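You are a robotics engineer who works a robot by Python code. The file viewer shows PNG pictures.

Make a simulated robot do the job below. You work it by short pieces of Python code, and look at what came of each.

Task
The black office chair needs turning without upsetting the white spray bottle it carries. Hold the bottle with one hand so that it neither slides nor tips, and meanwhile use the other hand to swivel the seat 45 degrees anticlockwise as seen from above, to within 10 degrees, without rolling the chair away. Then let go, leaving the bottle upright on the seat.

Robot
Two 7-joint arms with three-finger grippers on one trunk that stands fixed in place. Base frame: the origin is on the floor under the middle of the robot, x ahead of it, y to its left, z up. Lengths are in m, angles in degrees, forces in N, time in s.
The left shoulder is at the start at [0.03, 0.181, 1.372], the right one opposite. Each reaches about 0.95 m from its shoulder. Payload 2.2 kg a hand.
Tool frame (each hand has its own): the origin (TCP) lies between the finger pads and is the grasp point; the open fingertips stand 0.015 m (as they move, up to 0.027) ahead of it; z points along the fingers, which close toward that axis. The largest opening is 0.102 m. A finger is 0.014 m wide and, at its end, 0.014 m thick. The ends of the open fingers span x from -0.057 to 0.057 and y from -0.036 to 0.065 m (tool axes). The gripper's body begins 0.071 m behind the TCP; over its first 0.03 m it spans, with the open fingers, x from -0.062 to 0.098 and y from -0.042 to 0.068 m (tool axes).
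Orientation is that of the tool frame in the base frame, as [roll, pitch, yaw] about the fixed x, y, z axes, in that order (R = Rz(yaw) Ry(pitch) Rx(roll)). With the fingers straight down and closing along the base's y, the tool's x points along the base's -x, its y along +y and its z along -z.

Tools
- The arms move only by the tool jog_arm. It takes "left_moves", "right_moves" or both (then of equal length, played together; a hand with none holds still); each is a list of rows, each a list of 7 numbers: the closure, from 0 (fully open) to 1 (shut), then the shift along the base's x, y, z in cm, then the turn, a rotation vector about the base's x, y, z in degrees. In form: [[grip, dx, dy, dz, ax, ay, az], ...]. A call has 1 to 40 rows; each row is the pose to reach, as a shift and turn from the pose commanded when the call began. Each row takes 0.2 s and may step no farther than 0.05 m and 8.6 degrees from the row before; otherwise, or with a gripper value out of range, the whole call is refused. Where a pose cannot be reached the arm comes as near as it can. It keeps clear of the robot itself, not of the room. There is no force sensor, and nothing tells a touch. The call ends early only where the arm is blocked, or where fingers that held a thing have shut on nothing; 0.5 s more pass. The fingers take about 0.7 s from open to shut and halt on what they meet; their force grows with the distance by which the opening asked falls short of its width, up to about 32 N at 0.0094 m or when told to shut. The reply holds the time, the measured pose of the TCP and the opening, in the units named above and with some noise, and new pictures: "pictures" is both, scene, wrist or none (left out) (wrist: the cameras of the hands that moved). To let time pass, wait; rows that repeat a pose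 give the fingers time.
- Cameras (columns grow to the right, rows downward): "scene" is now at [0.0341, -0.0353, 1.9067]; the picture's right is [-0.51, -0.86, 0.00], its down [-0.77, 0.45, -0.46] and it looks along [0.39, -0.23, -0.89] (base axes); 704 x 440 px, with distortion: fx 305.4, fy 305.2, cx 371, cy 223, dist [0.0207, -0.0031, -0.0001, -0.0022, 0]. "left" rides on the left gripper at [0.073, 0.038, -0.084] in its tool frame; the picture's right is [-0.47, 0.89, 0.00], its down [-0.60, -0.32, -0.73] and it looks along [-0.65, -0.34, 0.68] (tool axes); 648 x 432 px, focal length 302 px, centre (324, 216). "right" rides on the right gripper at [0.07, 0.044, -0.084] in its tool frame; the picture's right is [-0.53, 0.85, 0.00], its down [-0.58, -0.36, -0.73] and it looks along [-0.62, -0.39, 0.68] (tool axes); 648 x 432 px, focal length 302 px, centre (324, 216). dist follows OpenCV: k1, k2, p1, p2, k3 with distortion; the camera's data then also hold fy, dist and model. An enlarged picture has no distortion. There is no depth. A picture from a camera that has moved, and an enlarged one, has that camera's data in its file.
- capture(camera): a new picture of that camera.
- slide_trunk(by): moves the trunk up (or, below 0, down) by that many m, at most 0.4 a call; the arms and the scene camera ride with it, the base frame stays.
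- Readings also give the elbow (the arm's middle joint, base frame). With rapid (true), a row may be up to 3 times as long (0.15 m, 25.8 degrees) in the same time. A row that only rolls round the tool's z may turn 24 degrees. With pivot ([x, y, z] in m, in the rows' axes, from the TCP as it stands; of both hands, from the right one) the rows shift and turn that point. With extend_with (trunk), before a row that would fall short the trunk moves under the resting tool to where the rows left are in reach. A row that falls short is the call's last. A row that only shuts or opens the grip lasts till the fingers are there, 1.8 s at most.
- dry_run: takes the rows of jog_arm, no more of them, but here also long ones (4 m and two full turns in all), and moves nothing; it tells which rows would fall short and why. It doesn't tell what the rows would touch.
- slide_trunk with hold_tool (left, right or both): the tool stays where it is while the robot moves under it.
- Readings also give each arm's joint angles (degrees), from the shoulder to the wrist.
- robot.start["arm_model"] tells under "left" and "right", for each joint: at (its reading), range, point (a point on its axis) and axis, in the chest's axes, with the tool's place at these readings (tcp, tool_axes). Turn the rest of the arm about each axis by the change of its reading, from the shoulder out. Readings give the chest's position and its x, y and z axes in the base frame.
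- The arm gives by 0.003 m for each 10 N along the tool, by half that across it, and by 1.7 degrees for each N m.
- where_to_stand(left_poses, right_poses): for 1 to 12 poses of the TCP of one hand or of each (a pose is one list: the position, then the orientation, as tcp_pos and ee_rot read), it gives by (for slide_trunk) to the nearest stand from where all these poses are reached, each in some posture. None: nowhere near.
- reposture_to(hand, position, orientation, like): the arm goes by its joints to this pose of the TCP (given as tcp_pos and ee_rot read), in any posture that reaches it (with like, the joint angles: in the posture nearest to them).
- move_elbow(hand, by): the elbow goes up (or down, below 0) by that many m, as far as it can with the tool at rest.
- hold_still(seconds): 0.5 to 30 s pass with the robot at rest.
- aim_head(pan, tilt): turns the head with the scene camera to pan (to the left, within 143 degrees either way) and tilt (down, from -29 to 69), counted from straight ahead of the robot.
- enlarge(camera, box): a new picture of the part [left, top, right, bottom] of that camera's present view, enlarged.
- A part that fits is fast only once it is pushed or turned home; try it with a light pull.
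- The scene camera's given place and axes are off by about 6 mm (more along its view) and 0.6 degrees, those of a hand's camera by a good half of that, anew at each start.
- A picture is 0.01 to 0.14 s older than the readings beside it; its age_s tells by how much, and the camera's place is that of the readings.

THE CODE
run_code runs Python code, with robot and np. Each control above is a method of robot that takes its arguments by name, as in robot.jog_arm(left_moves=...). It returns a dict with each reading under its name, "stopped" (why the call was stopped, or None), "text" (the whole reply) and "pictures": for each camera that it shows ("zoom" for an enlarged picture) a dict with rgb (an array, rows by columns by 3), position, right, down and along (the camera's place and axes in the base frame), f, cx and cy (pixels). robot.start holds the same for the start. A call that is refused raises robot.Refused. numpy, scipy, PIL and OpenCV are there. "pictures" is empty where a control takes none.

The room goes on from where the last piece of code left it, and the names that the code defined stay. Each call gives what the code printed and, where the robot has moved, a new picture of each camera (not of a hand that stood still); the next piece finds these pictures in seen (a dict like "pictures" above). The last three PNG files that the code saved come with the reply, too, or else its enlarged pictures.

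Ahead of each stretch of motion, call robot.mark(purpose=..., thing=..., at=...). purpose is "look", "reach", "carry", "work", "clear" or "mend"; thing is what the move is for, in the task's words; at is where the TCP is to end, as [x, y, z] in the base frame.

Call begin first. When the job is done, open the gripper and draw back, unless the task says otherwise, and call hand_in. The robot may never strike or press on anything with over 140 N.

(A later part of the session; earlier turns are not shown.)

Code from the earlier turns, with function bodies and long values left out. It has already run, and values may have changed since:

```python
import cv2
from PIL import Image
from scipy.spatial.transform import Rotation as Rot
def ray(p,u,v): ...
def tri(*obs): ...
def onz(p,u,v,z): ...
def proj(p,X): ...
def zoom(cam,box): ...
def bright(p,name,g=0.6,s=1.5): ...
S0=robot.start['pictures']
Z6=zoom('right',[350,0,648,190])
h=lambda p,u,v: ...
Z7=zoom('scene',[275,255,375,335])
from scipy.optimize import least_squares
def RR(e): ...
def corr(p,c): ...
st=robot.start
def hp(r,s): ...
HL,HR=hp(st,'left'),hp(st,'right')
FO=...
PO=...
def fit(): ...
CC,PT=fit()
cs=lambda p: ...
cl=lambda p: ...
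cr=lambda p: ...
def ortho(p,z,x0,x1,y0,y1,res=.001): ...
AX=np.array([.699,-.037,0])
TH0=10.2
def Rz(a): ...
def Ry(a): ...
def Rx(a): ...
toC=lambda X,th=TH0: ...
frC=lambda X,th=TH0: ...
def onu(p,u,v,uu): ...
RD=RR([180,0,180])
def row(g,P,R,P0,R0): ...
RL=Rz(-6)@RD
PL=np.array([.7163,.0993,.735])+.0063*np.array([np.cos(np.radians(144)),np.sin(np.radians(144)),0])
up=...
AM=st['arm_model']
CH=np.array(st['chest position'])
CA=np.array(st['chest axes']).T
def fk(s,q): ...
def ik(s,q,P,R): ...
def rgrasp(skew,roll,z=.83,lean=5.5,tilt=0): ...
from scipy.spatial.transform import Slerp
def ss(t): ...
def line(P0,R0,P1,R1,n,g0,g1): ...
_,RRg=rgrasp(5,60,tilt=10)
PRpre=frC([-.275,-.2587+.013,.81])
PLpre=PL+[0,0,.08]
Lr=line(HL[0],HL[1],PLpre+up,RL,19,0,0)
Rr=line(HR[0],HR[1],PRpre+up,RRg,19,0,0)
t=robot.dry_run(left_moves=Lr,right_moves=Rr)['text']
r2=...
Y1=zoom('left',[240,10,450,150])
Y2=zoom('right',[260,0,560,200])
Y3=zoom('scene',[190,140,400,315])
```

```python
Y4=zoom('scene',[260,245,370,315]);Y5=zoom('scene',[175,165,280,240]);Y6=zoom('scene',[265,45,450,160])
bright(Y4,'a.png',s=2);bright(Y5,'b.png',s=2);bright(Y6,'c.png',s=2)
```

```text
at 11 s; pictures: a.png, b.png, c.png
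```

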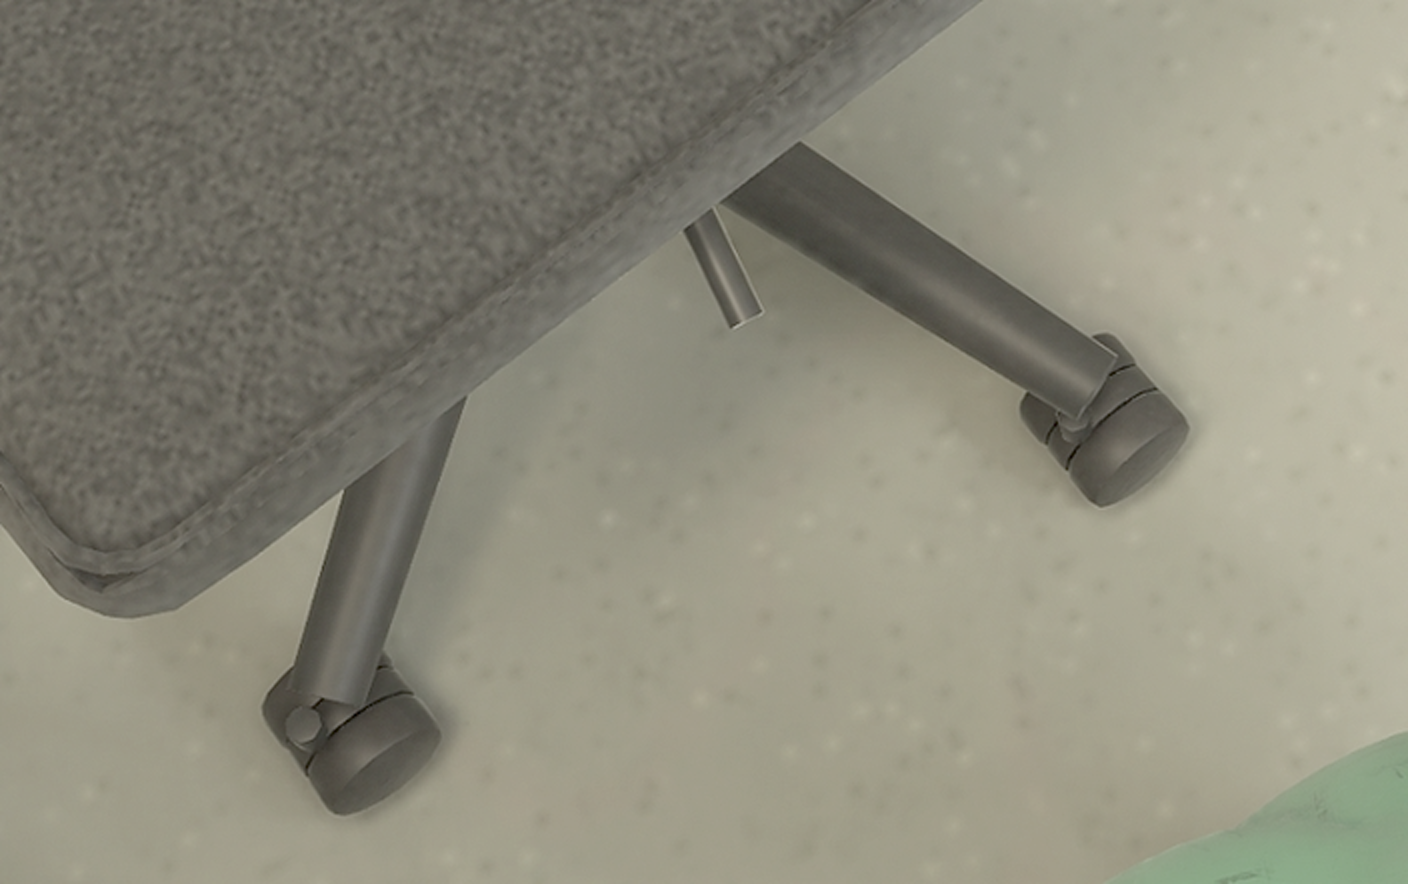

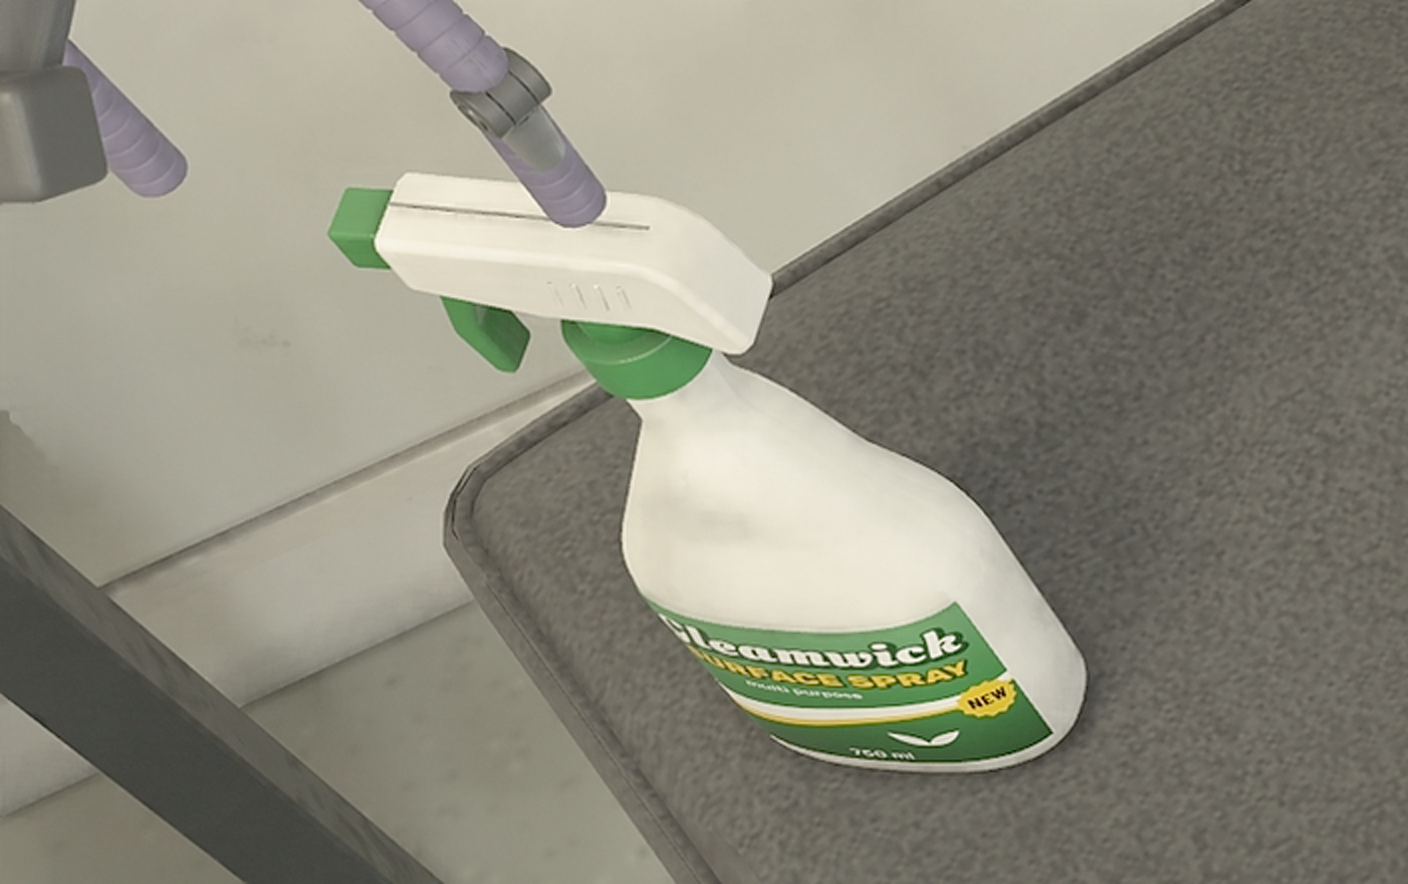

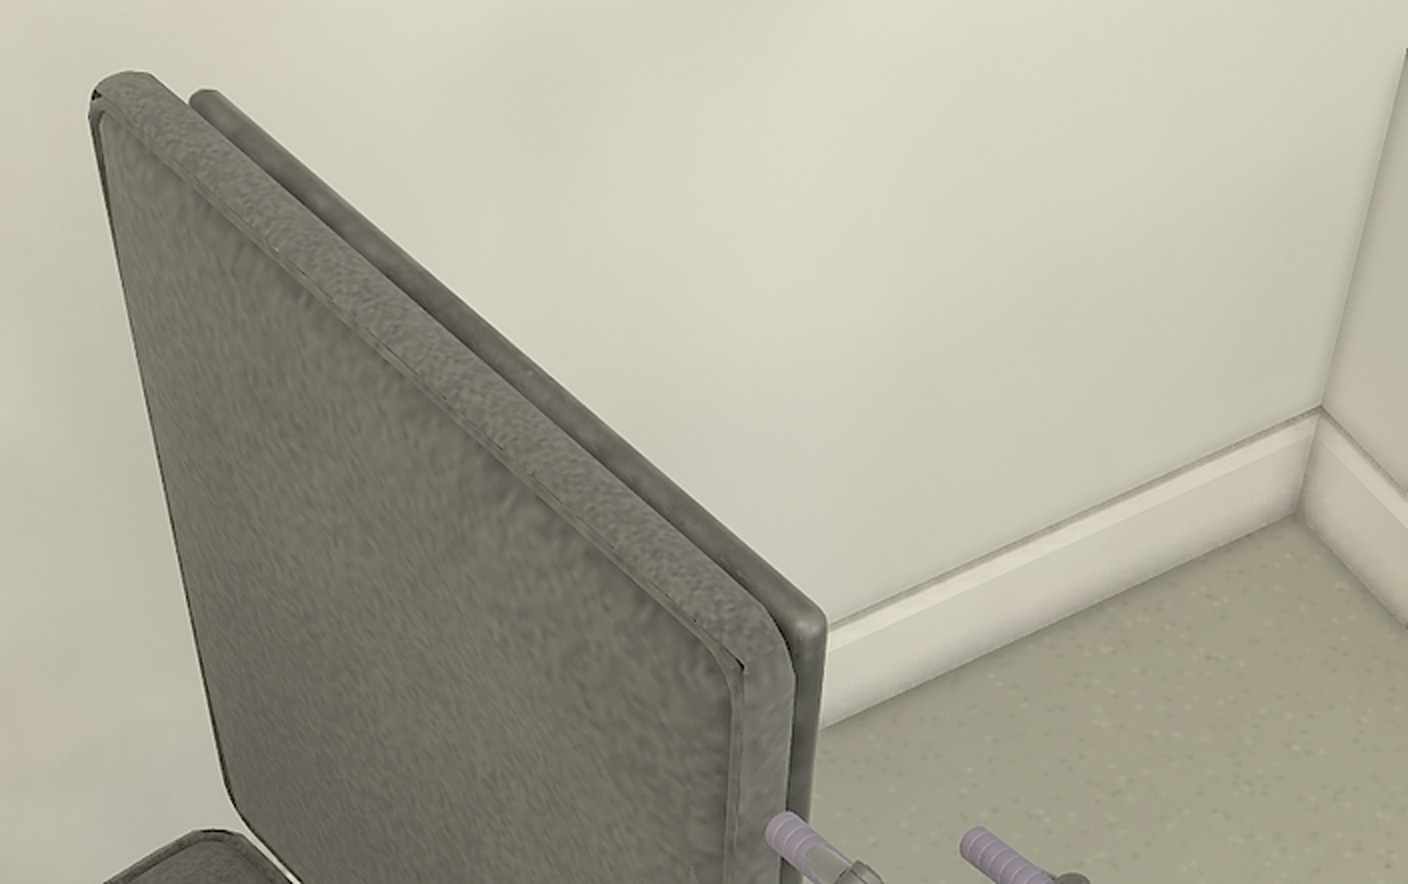

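```python
HL2,HR2=hp(r2,'left'),hp(r2,'right')
PO['b1']+=[('left',h(Y1,957,678),2.5),('scene',h(Y5,392,204),1.5)]
PO['b2']+=[('left',h(Y1,291,637),2.5),('scene',h(Y5,649,228),1.5)]
PO['btn']+=[('right',h(Y2,975,445),5),('scene',h(Y6,741,667),1.5)]
PO['btf']+=[('scene',h(Y6,96,94),1.5)]
PO['leg1']+=[('scene',h(Y3,270,537),1)];PO['leg2']+=[('scene',h(Y3,236,555),1)]
PO['corner1']+=[('scene',h(Y6,1322,404),1)]
PO['stem']=[('scene',h(Z7,435,697),1),('scene',h(Y4,303,724),1)]
FO+=[('scene',h(Y5,157,168),HL2,90,0,2.5),('scene',h(Y5,575,198),HL2,-30,0,2.5),('scene',h(Y3,1072,71),HR2,90,0,1.5),('scene',h(Y3,1078,212),HR2,-30,0,1.5),('scene',h(Y3,1199,80),HR2,210,0,1.5)]
CC,PT=fit()
d=PT['btf']-PT['btn'];print('chair yaw',np.degrees(np.arctan2(d[1],d[0])),toC(PT['btn']),toC(PT['btf']))
d=PT['b1']-PT['b2'];hy=np.degrees(np.arctan2(d[1],d[0]));print('head yaw',hy)
# head frame
toH=lambda X:Rz(-hy)@(X-PT['b1'])
zt=PT['b1'][2]
for n,uv,dz in [('near top',(700,552),-.002),('far sil',(700,748),-.002),('near top',(400,525),-.002),('far sil',(400,733),-.002),('front',(985,650),-.001)]: print(n,toH(onz(*h(cl(Y1),*uv),zt+dz)))
print('lower front',toH(tri(h(cl(Y1),962,465),h(cs(Y5),412,288))[0]),'lower rear',toH(tri(h(cl(Y1),235,351),h(cs(Y5),735,354))[0]),'collar',toH(tri(h(cl(Y1),520,316),h(cs(Y5),622,361))[0]))
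# shell rear edge: intersect tangent planes
def plane(p,a,b):
    o,d1=ray(*h(p,*a));_,d2=ray(*h(p,*b));n=Rz(-TH0)@np.cross(d1,d2);n/=np.linalg.norm(n);return n,n@toC(o)
def meet(A,B,z): return np.linalg.solve([A[0][:2],B[0][:2]],[A[1]-A[0][2]*z,B[1]-B[0][2]*z])
for z in (.77,.81,.85):
    print(z,'shell rear',meet(plane(cr(Y2),(0,652),(735,707)),plane(cs(Y6),(827,635),(811,820)),z),'front seam',meet(plane(cr(Y2),(0,408),(950,455)),plane(cs(Y6),(745,680),(737,860)),z))
print('shell top rear sil',toC(onz(*h(cr(Z6),190,122),.869)),toC(onz(*h(cr(Z6),405,455),.869)))
print('front sil',[toC(onz(*h(cr(Z6),*uv),.87)) for uv in [(450,0),(530,125),(630,330),(700,505),(800,730)]])
a=tri(h(cs(Z7),452,680),h(cs(Y4),328,697));b=tri(h(cs(Z7),992,452),h(cs(Y4),1098,386));print(a,b)
for z in (.06,.07):
    a1,b1=onz(*h(cs(Y4),328,697),z),onz(*h(cs(Y4),1098,386),z)
    m=(a1+b1)/2;d=(a1-b1)[:2];L=np.linalg.norm(d);n=np.array([d[1],-d[0]])/L
    print(z,m[:2]+n*L/2/np.tan(np.radians(36)),L/2/np.sin(np.radians(36)))
```

```text
scene 90 0 [ 0.7 -1.3]
scene -30 0 [-0.6 -1. ]
scene 90 0 [ 0.1 -1.3]
scene -30 0 [-1.5 -0.1]
scene 210 0 [-0.5  0.8]
scene 90 -1 [0.8 2.4]
scene -30 1 [0.1 1.1]
scene -30 1 [-0.2 -1.3]
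scene 210 1 [-1.1 -0.6]
left -30 0 [ 1.6 -1.2]
left 90 0 [-1.2 -1.1]
left 210 0 [0.1 2.2]
left -30 1 [-0.2 -0.1]
left 90 -1 [-0.3 -0. ]
right -30 0 [ 1.5 -1.9]
right 90 0 [-1.4 -1.6]
right 210 0 [0.6 2.6]
right -30 1 [0.1 0.4]
right 90 -1 [0.2 0. ]
scene 90 0 [0.8 1.3]
scene -30 0 [-0.1  1.4]
scene 90 0 [-0.2  0.1]
scene -30 0 [ 0.3 -1.5]
scene 210 0 [-0.8  0. ]
corner0 scene [-0.3 -0.7] [ 1.1835 -1.2349 -0.    ]
corner0 right [-0.1 -0.3] [ 1.1835 -1.2349 -0.    ]
corner1 scene [-0.1 -0. ] [ 1.196  -1.2459  0.1036]
corner1 right [-0.1  0.1] [ 1.196  -1.2459  0.1036]
corner1 scene [-0.   0.1] [ 1.196  -1.2459  0.1036]
leg1 scene [ 0.2 -0.2] [0.9996 0.3762 0.0002]
leg1 left [0.3 0.1] [0.9996 0.3762 0.0002]
leg1 scene [0.3 0.3] [0.9996 0.3762 0.0002]
leg2 scene [0.  0.3] [0.9978 0.413  0.0002]
leg2 left [0.2 0.3] [0.9978 0.413  0.0002]
leg2 scene [0.2 0.3] [0.9978 0.413  0.0002]
b1 scene [ 0.5 -0.8] [0.7396 0.1321 0.7362]
b1 left [-0.2 -0.3] [0.7396 0.1321 0.7362]
b1 left [1.  0.3] [0.7396 0.1321 0.7362]
b1 scene [-0.1  0.4] [0.7396 0.1321 0.7362]
b2 scene [-0.5  0. ] [0.7012 0.0784 0.7337]
b2 left [-0.2 -0.3] [0.7012 0.0784 0.7337]
b2 left [0.5 1.3] [0.7012 0.0784 0.7337]
b2 scene [0.4 0.4] [0.7012 0.0784 0.7337]
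btn scene [0.6 0.3] [ 0.5395 -0.314   0.8876]
btn left [-0.4  0.7] [ 0.5395 -0.314   0.8876]
btn right [-1.3 -5.2] [ 0.5395 -0.314   0.8876]
btn scene [0.8 0.1] [ 0.5395 -0.314   0.8876]
btf scene [ 0.2 -0.5] [ 0.9418 -0.2417  0.887 ]
btf left [-0.3  0.2] [ 0.9418 -0.2417  0.887 ]
btf scene [-0.3  0.4] [ 0.9418 -0.2417  0.887 ]
shell scene [0.2 0.1] [ 0.5587 -0.354   0.8724]
shell right [0.2 0.1] [ 0.5587 -0.354   0.8724]
mouse scene [-1.1 -1.5] [0.9318 0.5436 0.7803]
mouse left [-0.1 -0.2] [0.9318 0.5436 0.7803]
stem scene [ 0.2 -0.2] [0.5046 0.1502 0.0732]
stem scene [-0.1  0.2] [0.5046 0.1502 0.0732]
15.840249171212657 [[-0.0005  0.0058  0.0013 -0.0038  0.0054  0.0048]
 [-0.0026  0.0029 -0.0027  0.0021 -0.0024 -0.0035]
 [ 0.0039 -0.0005 -0.0067  0.0021 -0.0032 -0.0018]] [ 0.0124  0.0647  0.0078 -0.0351]
chair yaw 10.182637569521349 [-0.2061 -0.2443  0.8876] [ 0.2027 -0.2445  0.887 ]
head yaw 54.42247955392309
near top [-0.0267  0.0109 -0.002 ]
far sil [-0.0245 -0.01   -0.002 ]
near top [-0.0552  0.0123 -0.002 ]
far sil [-0.0554 -0.0096 -0.002 ]
front [ 0.0022  0.0026 -0.001 ]
lower front [ 0.0008  0.0121 -0.0204] lower rear [-0.0753  0.0119 -0.0423] collar [-0.0445  0.0154 -0.0451]
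0.77 shell rear [-0.1901 -0.2919] front seam [-0.211  -0.2331]
0.81 shell rear [-0.1846 -0.3003] front seam [-0.2079 -0.2387]
0.85 shell rear [-0.1791 -0.3086] front seam [-0.2047 -0.2444]
shell top rear sil [-0.189  -0.2952  0.869 ] [-0.0635 -0.2961  0.869 ]
front sil [array([-0.1682, -0.2322,  0.87  ]), array([-0.1276, -0.2288,  0.87  ]), array([-0.0554, -0.229 ,  0.87  ]), array([ 0.0169, -0.2329,  0.87  ]), array([ 0.1381, -0.2365,  0.87  ])]
(array([0.5052, 0.1375, 0.0843]), [0.0006, 0.0006]) (array([ 0.4673, -0.1628,  0.0748]), [0.0006, 0.0006])
0.06 [ 0.7015 -0.0405] 0.26047567629967344
0.07 [ 0.6969 -0.0404] 0.2586699195977749
at 11 s; pictures: none, as the robot has not moved
```

```python
print(HL[1].T@(S0['left']['position']-HL[0]),HL2[1].T@(Y1['position']-HL2[0]),HR[1].T@(S0['right']['position']-HR[0]),HR2[1].T@(Y2['position']-HR2[0]))
PR=frC([-.192,-.244,.81])
PL=PT['b1']+Rz(hy)@[-.040,.0064,0];PL[2]=.733;RL=Rz(hy-60)@RD
print(PL,PR)
Lr=line(HL2[0],HL2[1],PL,RL,8,0,.35)
for g in (.5,.6,.70): Lr.append([g]+Lr[-1][1:])
robot.mark(purpose='reach',thing='white spray bottle',at=PL.tolist())
r3=robot.jog_arm(left_moves=Lr);print(r3['text'])
X1=zoom('scene',[175,165,280,240]);bright(X1,'a.png',s=2)
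```

```text
[ 0.0725  0.0389 -0.0837] [ 0.074   0.039  -0.0854] [ 0.0705  0.0436 -0.0845] [ 0.0698  0.0446 -0.0847]
[0.7112 0.1033 0.733 ] [ 0.5532 -0.3111  0.81  ]
time_s: 13.9
left_tcp_pos: [0.7114, 0.1034, 0.7331]
left_ee_rot: [179.8, -0.1, 174.1]
left_gripper_width: 0.0342
left_joint angles: [-6.0, 71.8, -7.7, 55.8, -22.5, 64.0, 10.8]
left_elbow: [0.3909, 0.1823, 1.0831]
right_tcp_pos: [0.468, -0.3274, 0.8119]
right_ee_rot: [101.7, 24.5, 100.9]
right_gripper_width: 0.0994
right_joint angles: [42.9, -13.4, 68.0, 104.4, 129.7, 64.0, -119.1]
right_elbow: [0.1279, -0.3502, 1.1853]
left joints allow a turn about the tool's z of: [180.0, -160.0]
trunk travel left (down, up): [-0.056, 0.484]
chest position: [0.0035, -0.0003, 0.9697]
chest axes: [[1.0, 0.0, -0.0033], [0.0, 1.0, 0.0009], [0.0033, -0.0009, 1.0]]
head pan, tilt: [-30.4, 62.6]
at 14 s; pictures: scene, left, a.png
```

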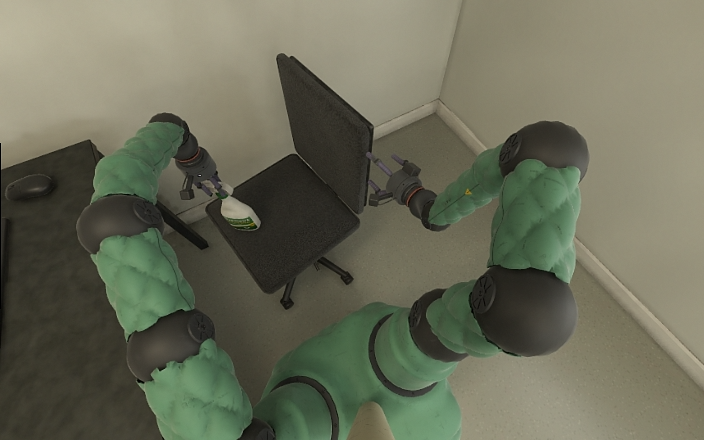

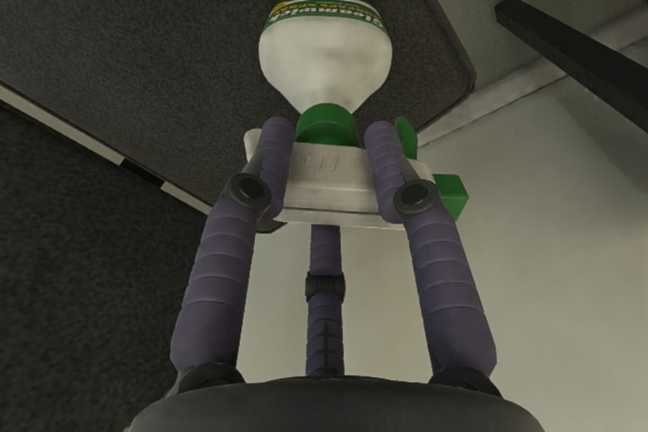

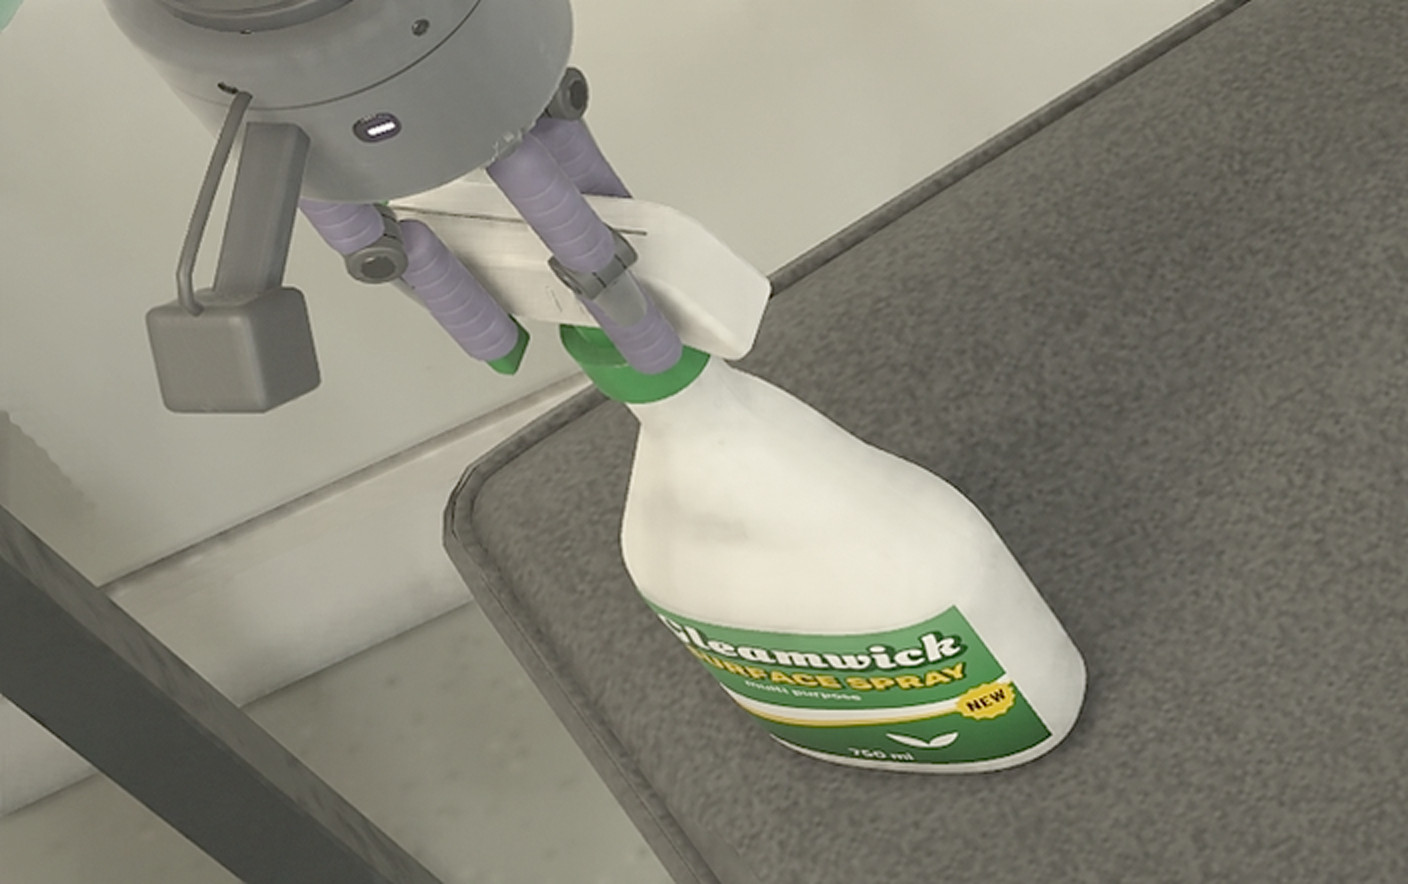

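```python
S2=dict(seen)
HR3=hp(r3,'right');P0=(HR3[0]+HR2[0])/2
Rr=line(P0,HR3[1],PR,RRg,9,0,0)
robot.mark(purpose='reach',thing='black office chair',at=PR.tolist())
r4=robot.jog_arm(right_moves=Rr);print(r4['text'])
X2=zoom('scene',[265,45,450,160]);bright(X2,'a.png',s=2)
X3=zoom('scene',[325,105,415,190]);bright(X3,'b.png',s=2)
bright(robot.capture(camera='right')['pictures']['right'],'c.png',s=2)
```

```text
time_s: 16.4
left_tcp_pos: [0.7101, 0.1044, 0.7328]
left_ee_rot: [179.7, -0.5, 174.2]
left_gripper_width: 0.0342
left_joint angles: [-6.0, 72.1, -7.8, 55.3, -22.4, 64.8, 10.7]
left_elbow: [0.3927, 0.1822, 1.0815]
right_tcp_pos: [0.5532, -0.3102, 0.8092]
right_ee_rot: [101.4, 25.1, 101.1]
right_gripper_width: 0.1
right_joint angles: [31.8, -4.4, 67.4, 92.0, 139.7, 58.4, -119.7]
right_elbow: [0.1758, -0.3479, 1.1643]
right joints allow a turn about the tool's z of: [300.0, -60.0]
trunk travel left (down, up): [-0.056, 0.484]
chest position: [0.0035, -0.0004, 0.9697]
chest axes: [[1.0, 0.0, -0.0033], [0.0, 1.0, 0.001], [0.0033, -0.001, 1.0]]
head pan, tilt: [-30.4, 62.6]
at 16 s; pictures: scene, right, a.png, b.png, c.png
```

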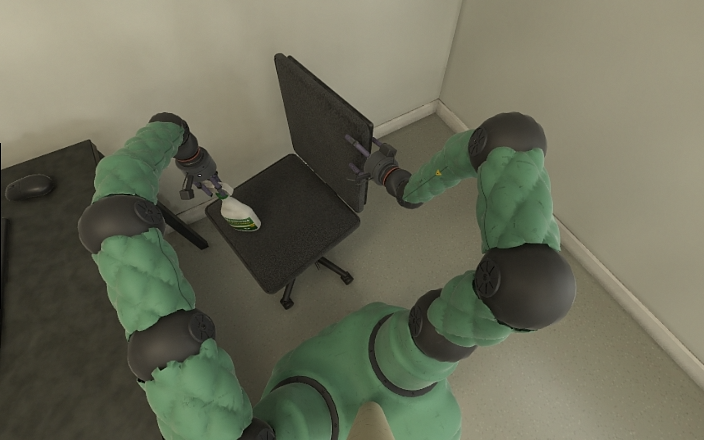

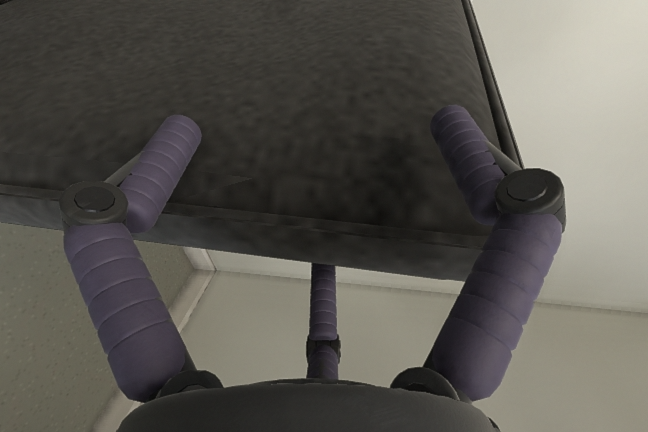

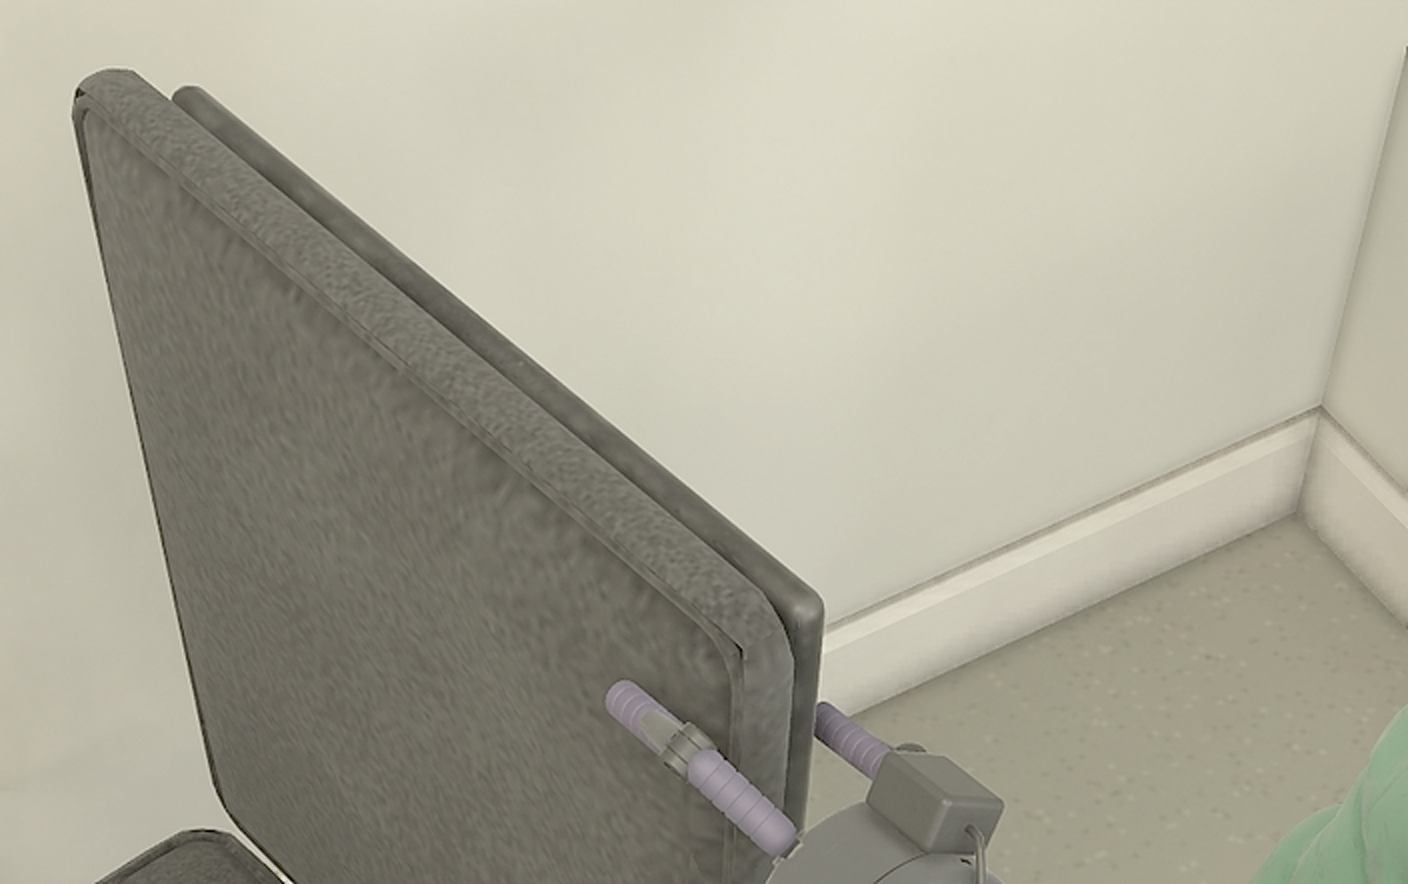

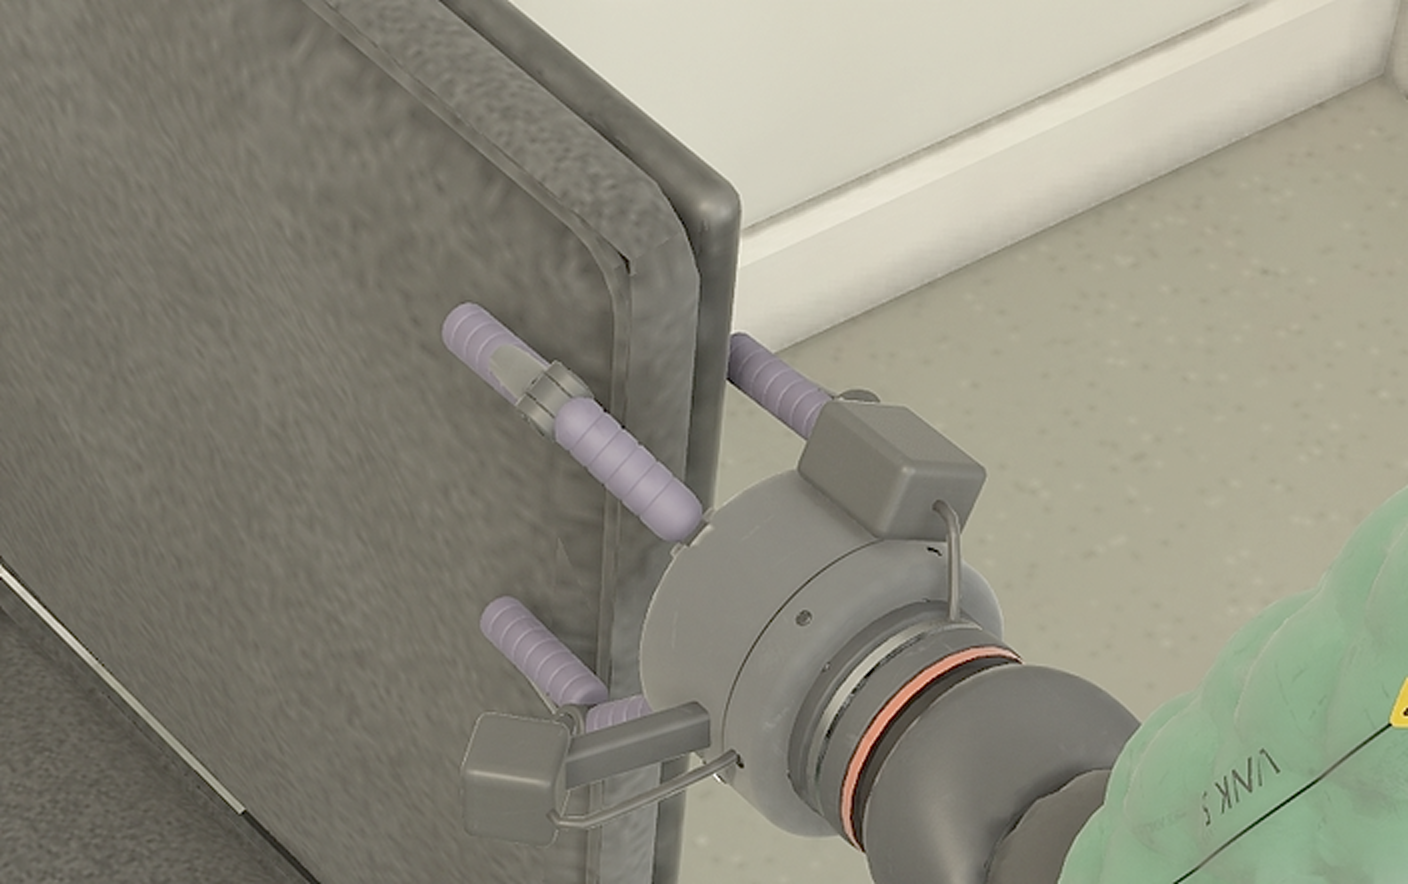

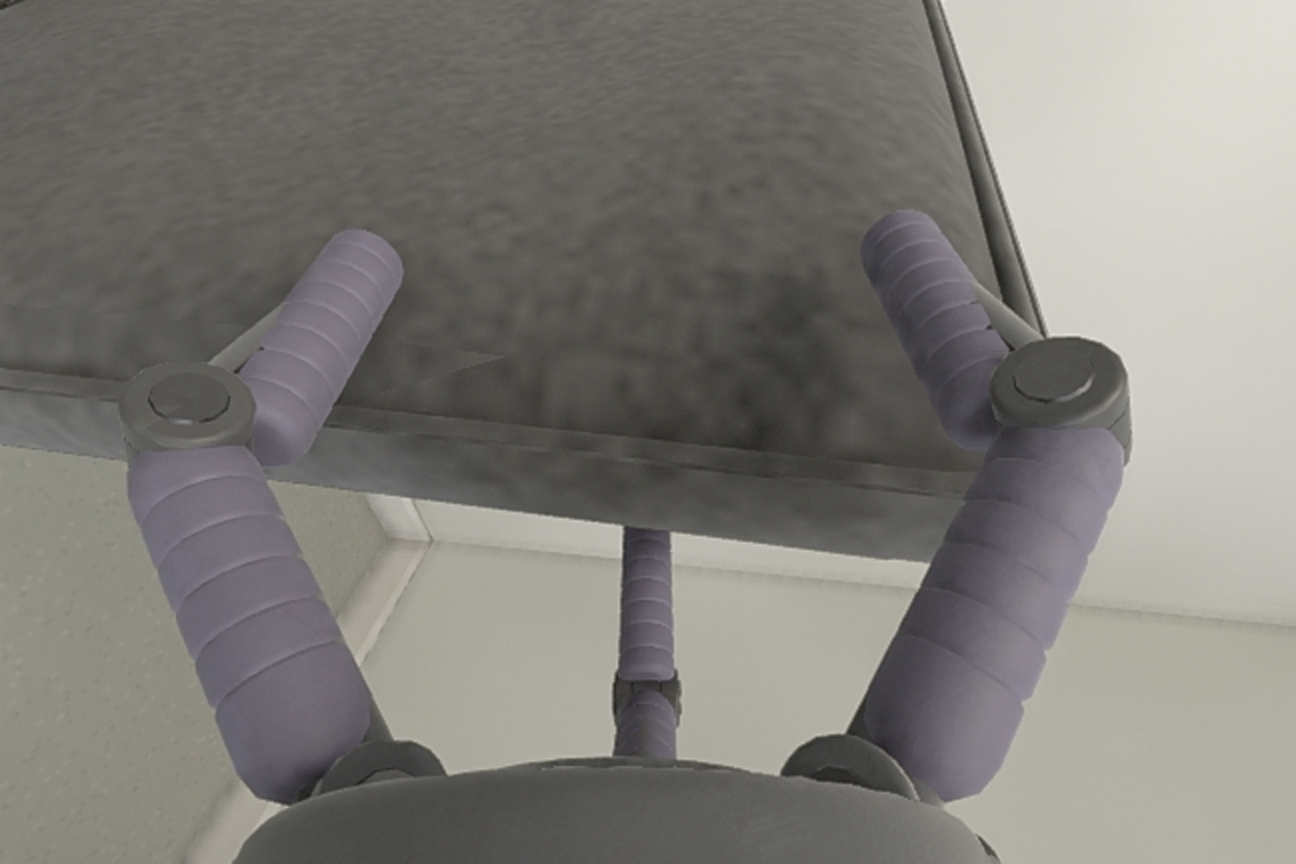

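```python
AX=np.array([.6977,-.0395,0])
def chairpose(p,n,f):
    N,F=onz(*h(cs(p),*n),.8874),onz(*h(cs(p),*f),.8874);d=F-N
    return N,F,np.degrees(np.arctan2(d[1],d[0]))
N0,F0,t0=chairpose(Y6,(741,667),(96,94));N1,F1,t1=chairpose(X2,(738,650),(80,92))
print(N0,F0,t0,N1-N0,F1-F0,t1)
ang=lambda X:np.degrees(np.arctan2(*(X-AX)[1::-1]))
print(ang(N1)-ang(N0),ang(F1)-ang(F0))
HR4=hp(r4,'right')
print('defl',Rot.from_matrix(HR4[1]@RRg.T).as_rotvec(degrees=True),HR4[0]-PR, 'pre',Rot.from_matrix(HR3[1]@RRg.T).as_rotvec(degrees=True))
da=(ang(N1)-ang(N0)+ang(F1)-ang(F0))/2
def fingers(H,th):
    r=H[2]/2+.007
    for a in (90,-30,210):
        e=np.array([np.cos(np.radians(a)),np.sin(np.radians(a)),0])
        print(a,toC(H[0]+H[1]@(e*r+[0,0,.015]),th),toC(H[0]+H[1]@(e*r+[0,0,-.03]),th))
fingers(HR4,TH0+da)
print('btn',toC(PT['btn']),'shell',toC(onz(*h(cr(Z6),190,122),.869)),'front',[toC(onz(*h(cr(Z6),*uv),.87)) for uv in [(450,0),(530,125),(630,330)]])
X4=zoom('scene',[260,245,370,315]);X5=zoom('scene',[175,165,280,240]);X6=zoom('scene',[360,130,385,150])
def blend(a,b,name):
    g=lambda p:(255*(cv2.cvtColor(p['rgb'],cv2.COLOR_RGB2GRAY)/255.)**.6).astype('u1')
    Image.fromarray(cv2.resize(np.dstack([g(a),g(b),g(b)]),None,fx=1.5,fy=1.5)).save(name)
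blend(Y4,X4,'a.png');blend(X1,X5,'b.png');bright(X6,'c.png',s=1.5)
```

```text
[ 0.5399 -0.3136  0.8874] [ 0.9415 -0.242   0.8874] 10.109343858306831 [ 0.0073 -0.0031  0.    ] [0.0043 0.005  0.    ] 11.312400335287897
1.4261227739122546 1.194178442451829
defl [-0.2163 -0.1143  0.1441] [-0.      0.0009 -0.0008] pre [ 0.3209  0.2675 -0.1816]
90 [-0.1695 -0.2142  0.8571] [-0.2136 -0.2101  0.8652]
-30 [-0.1863 -0.2049  0.7603] [-0.2304 -0.2008  0.7683]
210 [-0.187  -0.2943  0.8022] [-0.231  -0.2902  0.8102]
btn [-0.2044 -0.2421  0.8876] shell [-0.1873 -0.293   0.869 ] front [array([-0.1665, -0.23  ,  0.87  ]), array([-0.1259, -0.2265,  0.87  ]), array([-0.0537, -0.2267,  0.87  ])]
at 16 s; pictures: a.png, b.png, c.png
```

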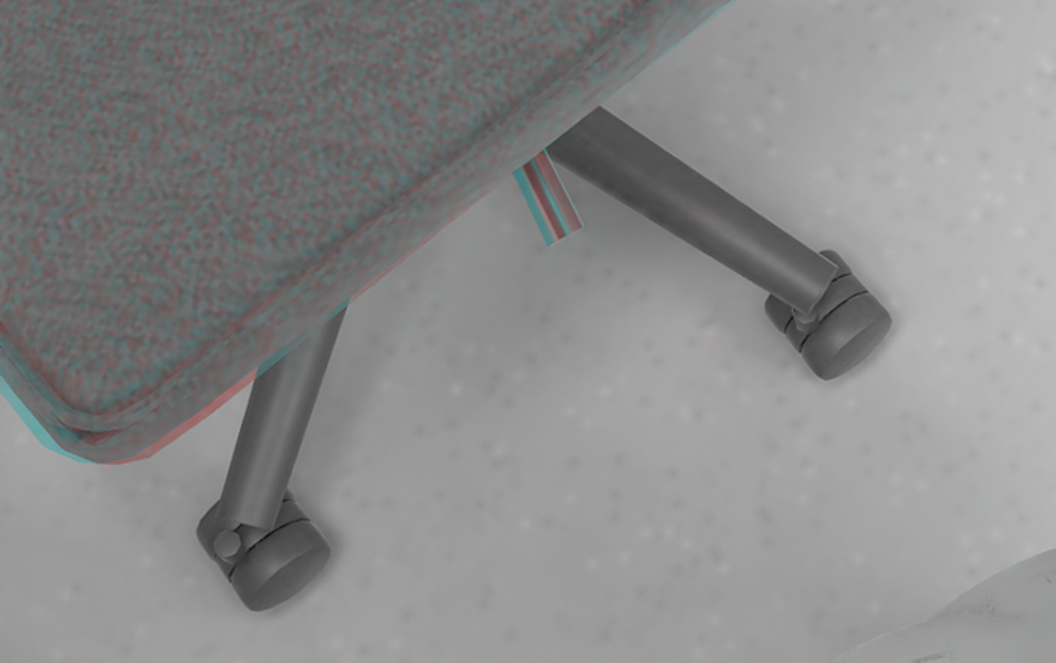

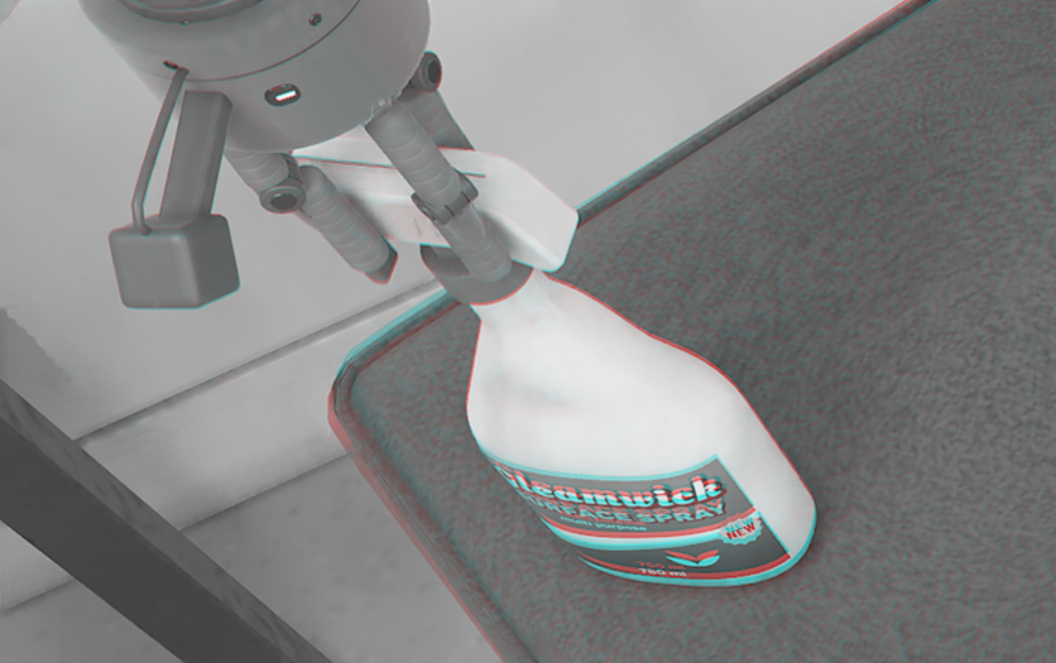

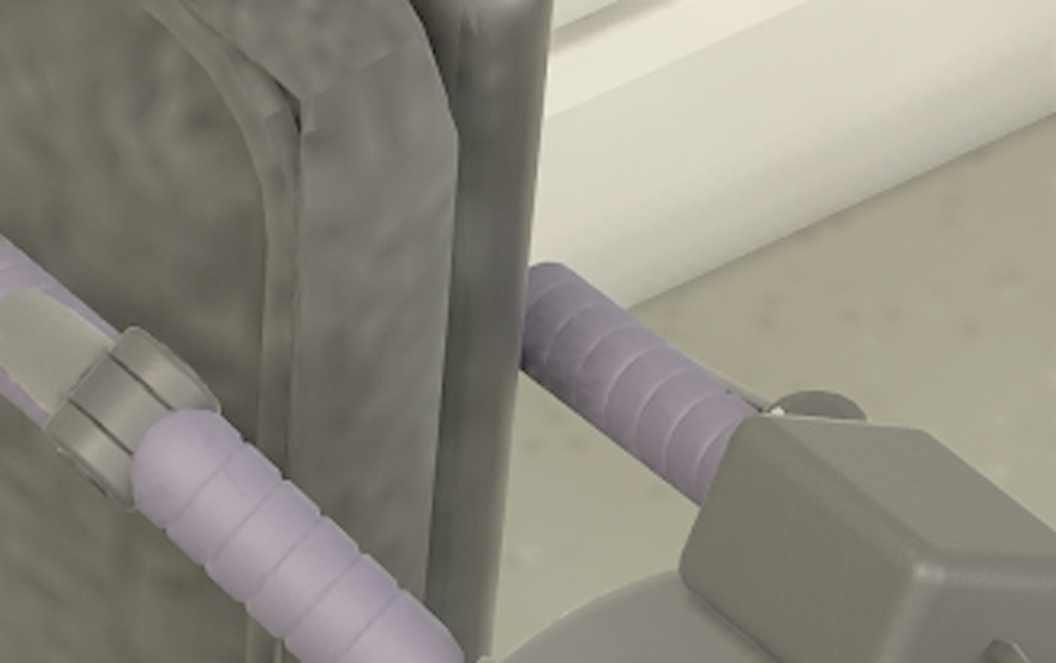

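```python
robot.mark(purpose='reach',thing='black office chair',at=PR.tolist())
r5=robot.jog_arm(right_moves=[[.12,0,0,0,0,0,0],[.3,0,0,0,0,0,0]]);print(r5['text'])
HR5=hp(r5,'right');print('defl',Rot.from_matrix(HR5[1]@RRg.T).as_rotvec(degrees=True),HR5[0]-PR)
W2=zoom('scene',[265,45,450,160]);bright(W2,'a.png',s=2)
W3=zoom('scene',[325,105,415,190]);bright(W3,'b.png',s=2)
W4=zoom('scene',[260,245,370,315]);blend(Y4,W4,'c.png')
```

```text
time_s: 17.4
left_tcp_pos: [0.7102, 0.1044, 0.7328]
left_ee_rot: [179.7, -0.5, 174.2]
left_gripper_width: 0.0342
left_joint angles: [-6.0, 72.0, -7.8, 55.4, -22.5, 64.7, 10.7]
left_elbow: [0.3921, 0.1816, 1.0824]
right_tcp_pos: [0.5527, -0.3107, 0.809]
right_ee_rot: [101.3, 25.0, 100.9]
right_gripper_width: 0.098
right_joint angles: [31.7, -4.6, 67.5, 92.1, 140.0, 58.4, -119.8]
right_elbow: [0.1776, -0.3482, 1.1666]
right joints allow a turn about the tool's z of: [300.0, -60.0]
trunk travel left (down, up): [-0.056, 0.484]
chest position: [0.0034, -0.0006, 0.9697]
chest axes: [[1.0, -0.0001, -0.0032], [0.0001, 1.0, 0.0012], [0.0032, -0.0012, 1.0]]
head pan, tilt: [-30.4, 62.6]
defl [-0.1011 -0.184  -0.0138] [-0.0005  0.0004 -0.001 ]
at 17 s; pictures: scene, a.png, b.png, c.png
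```

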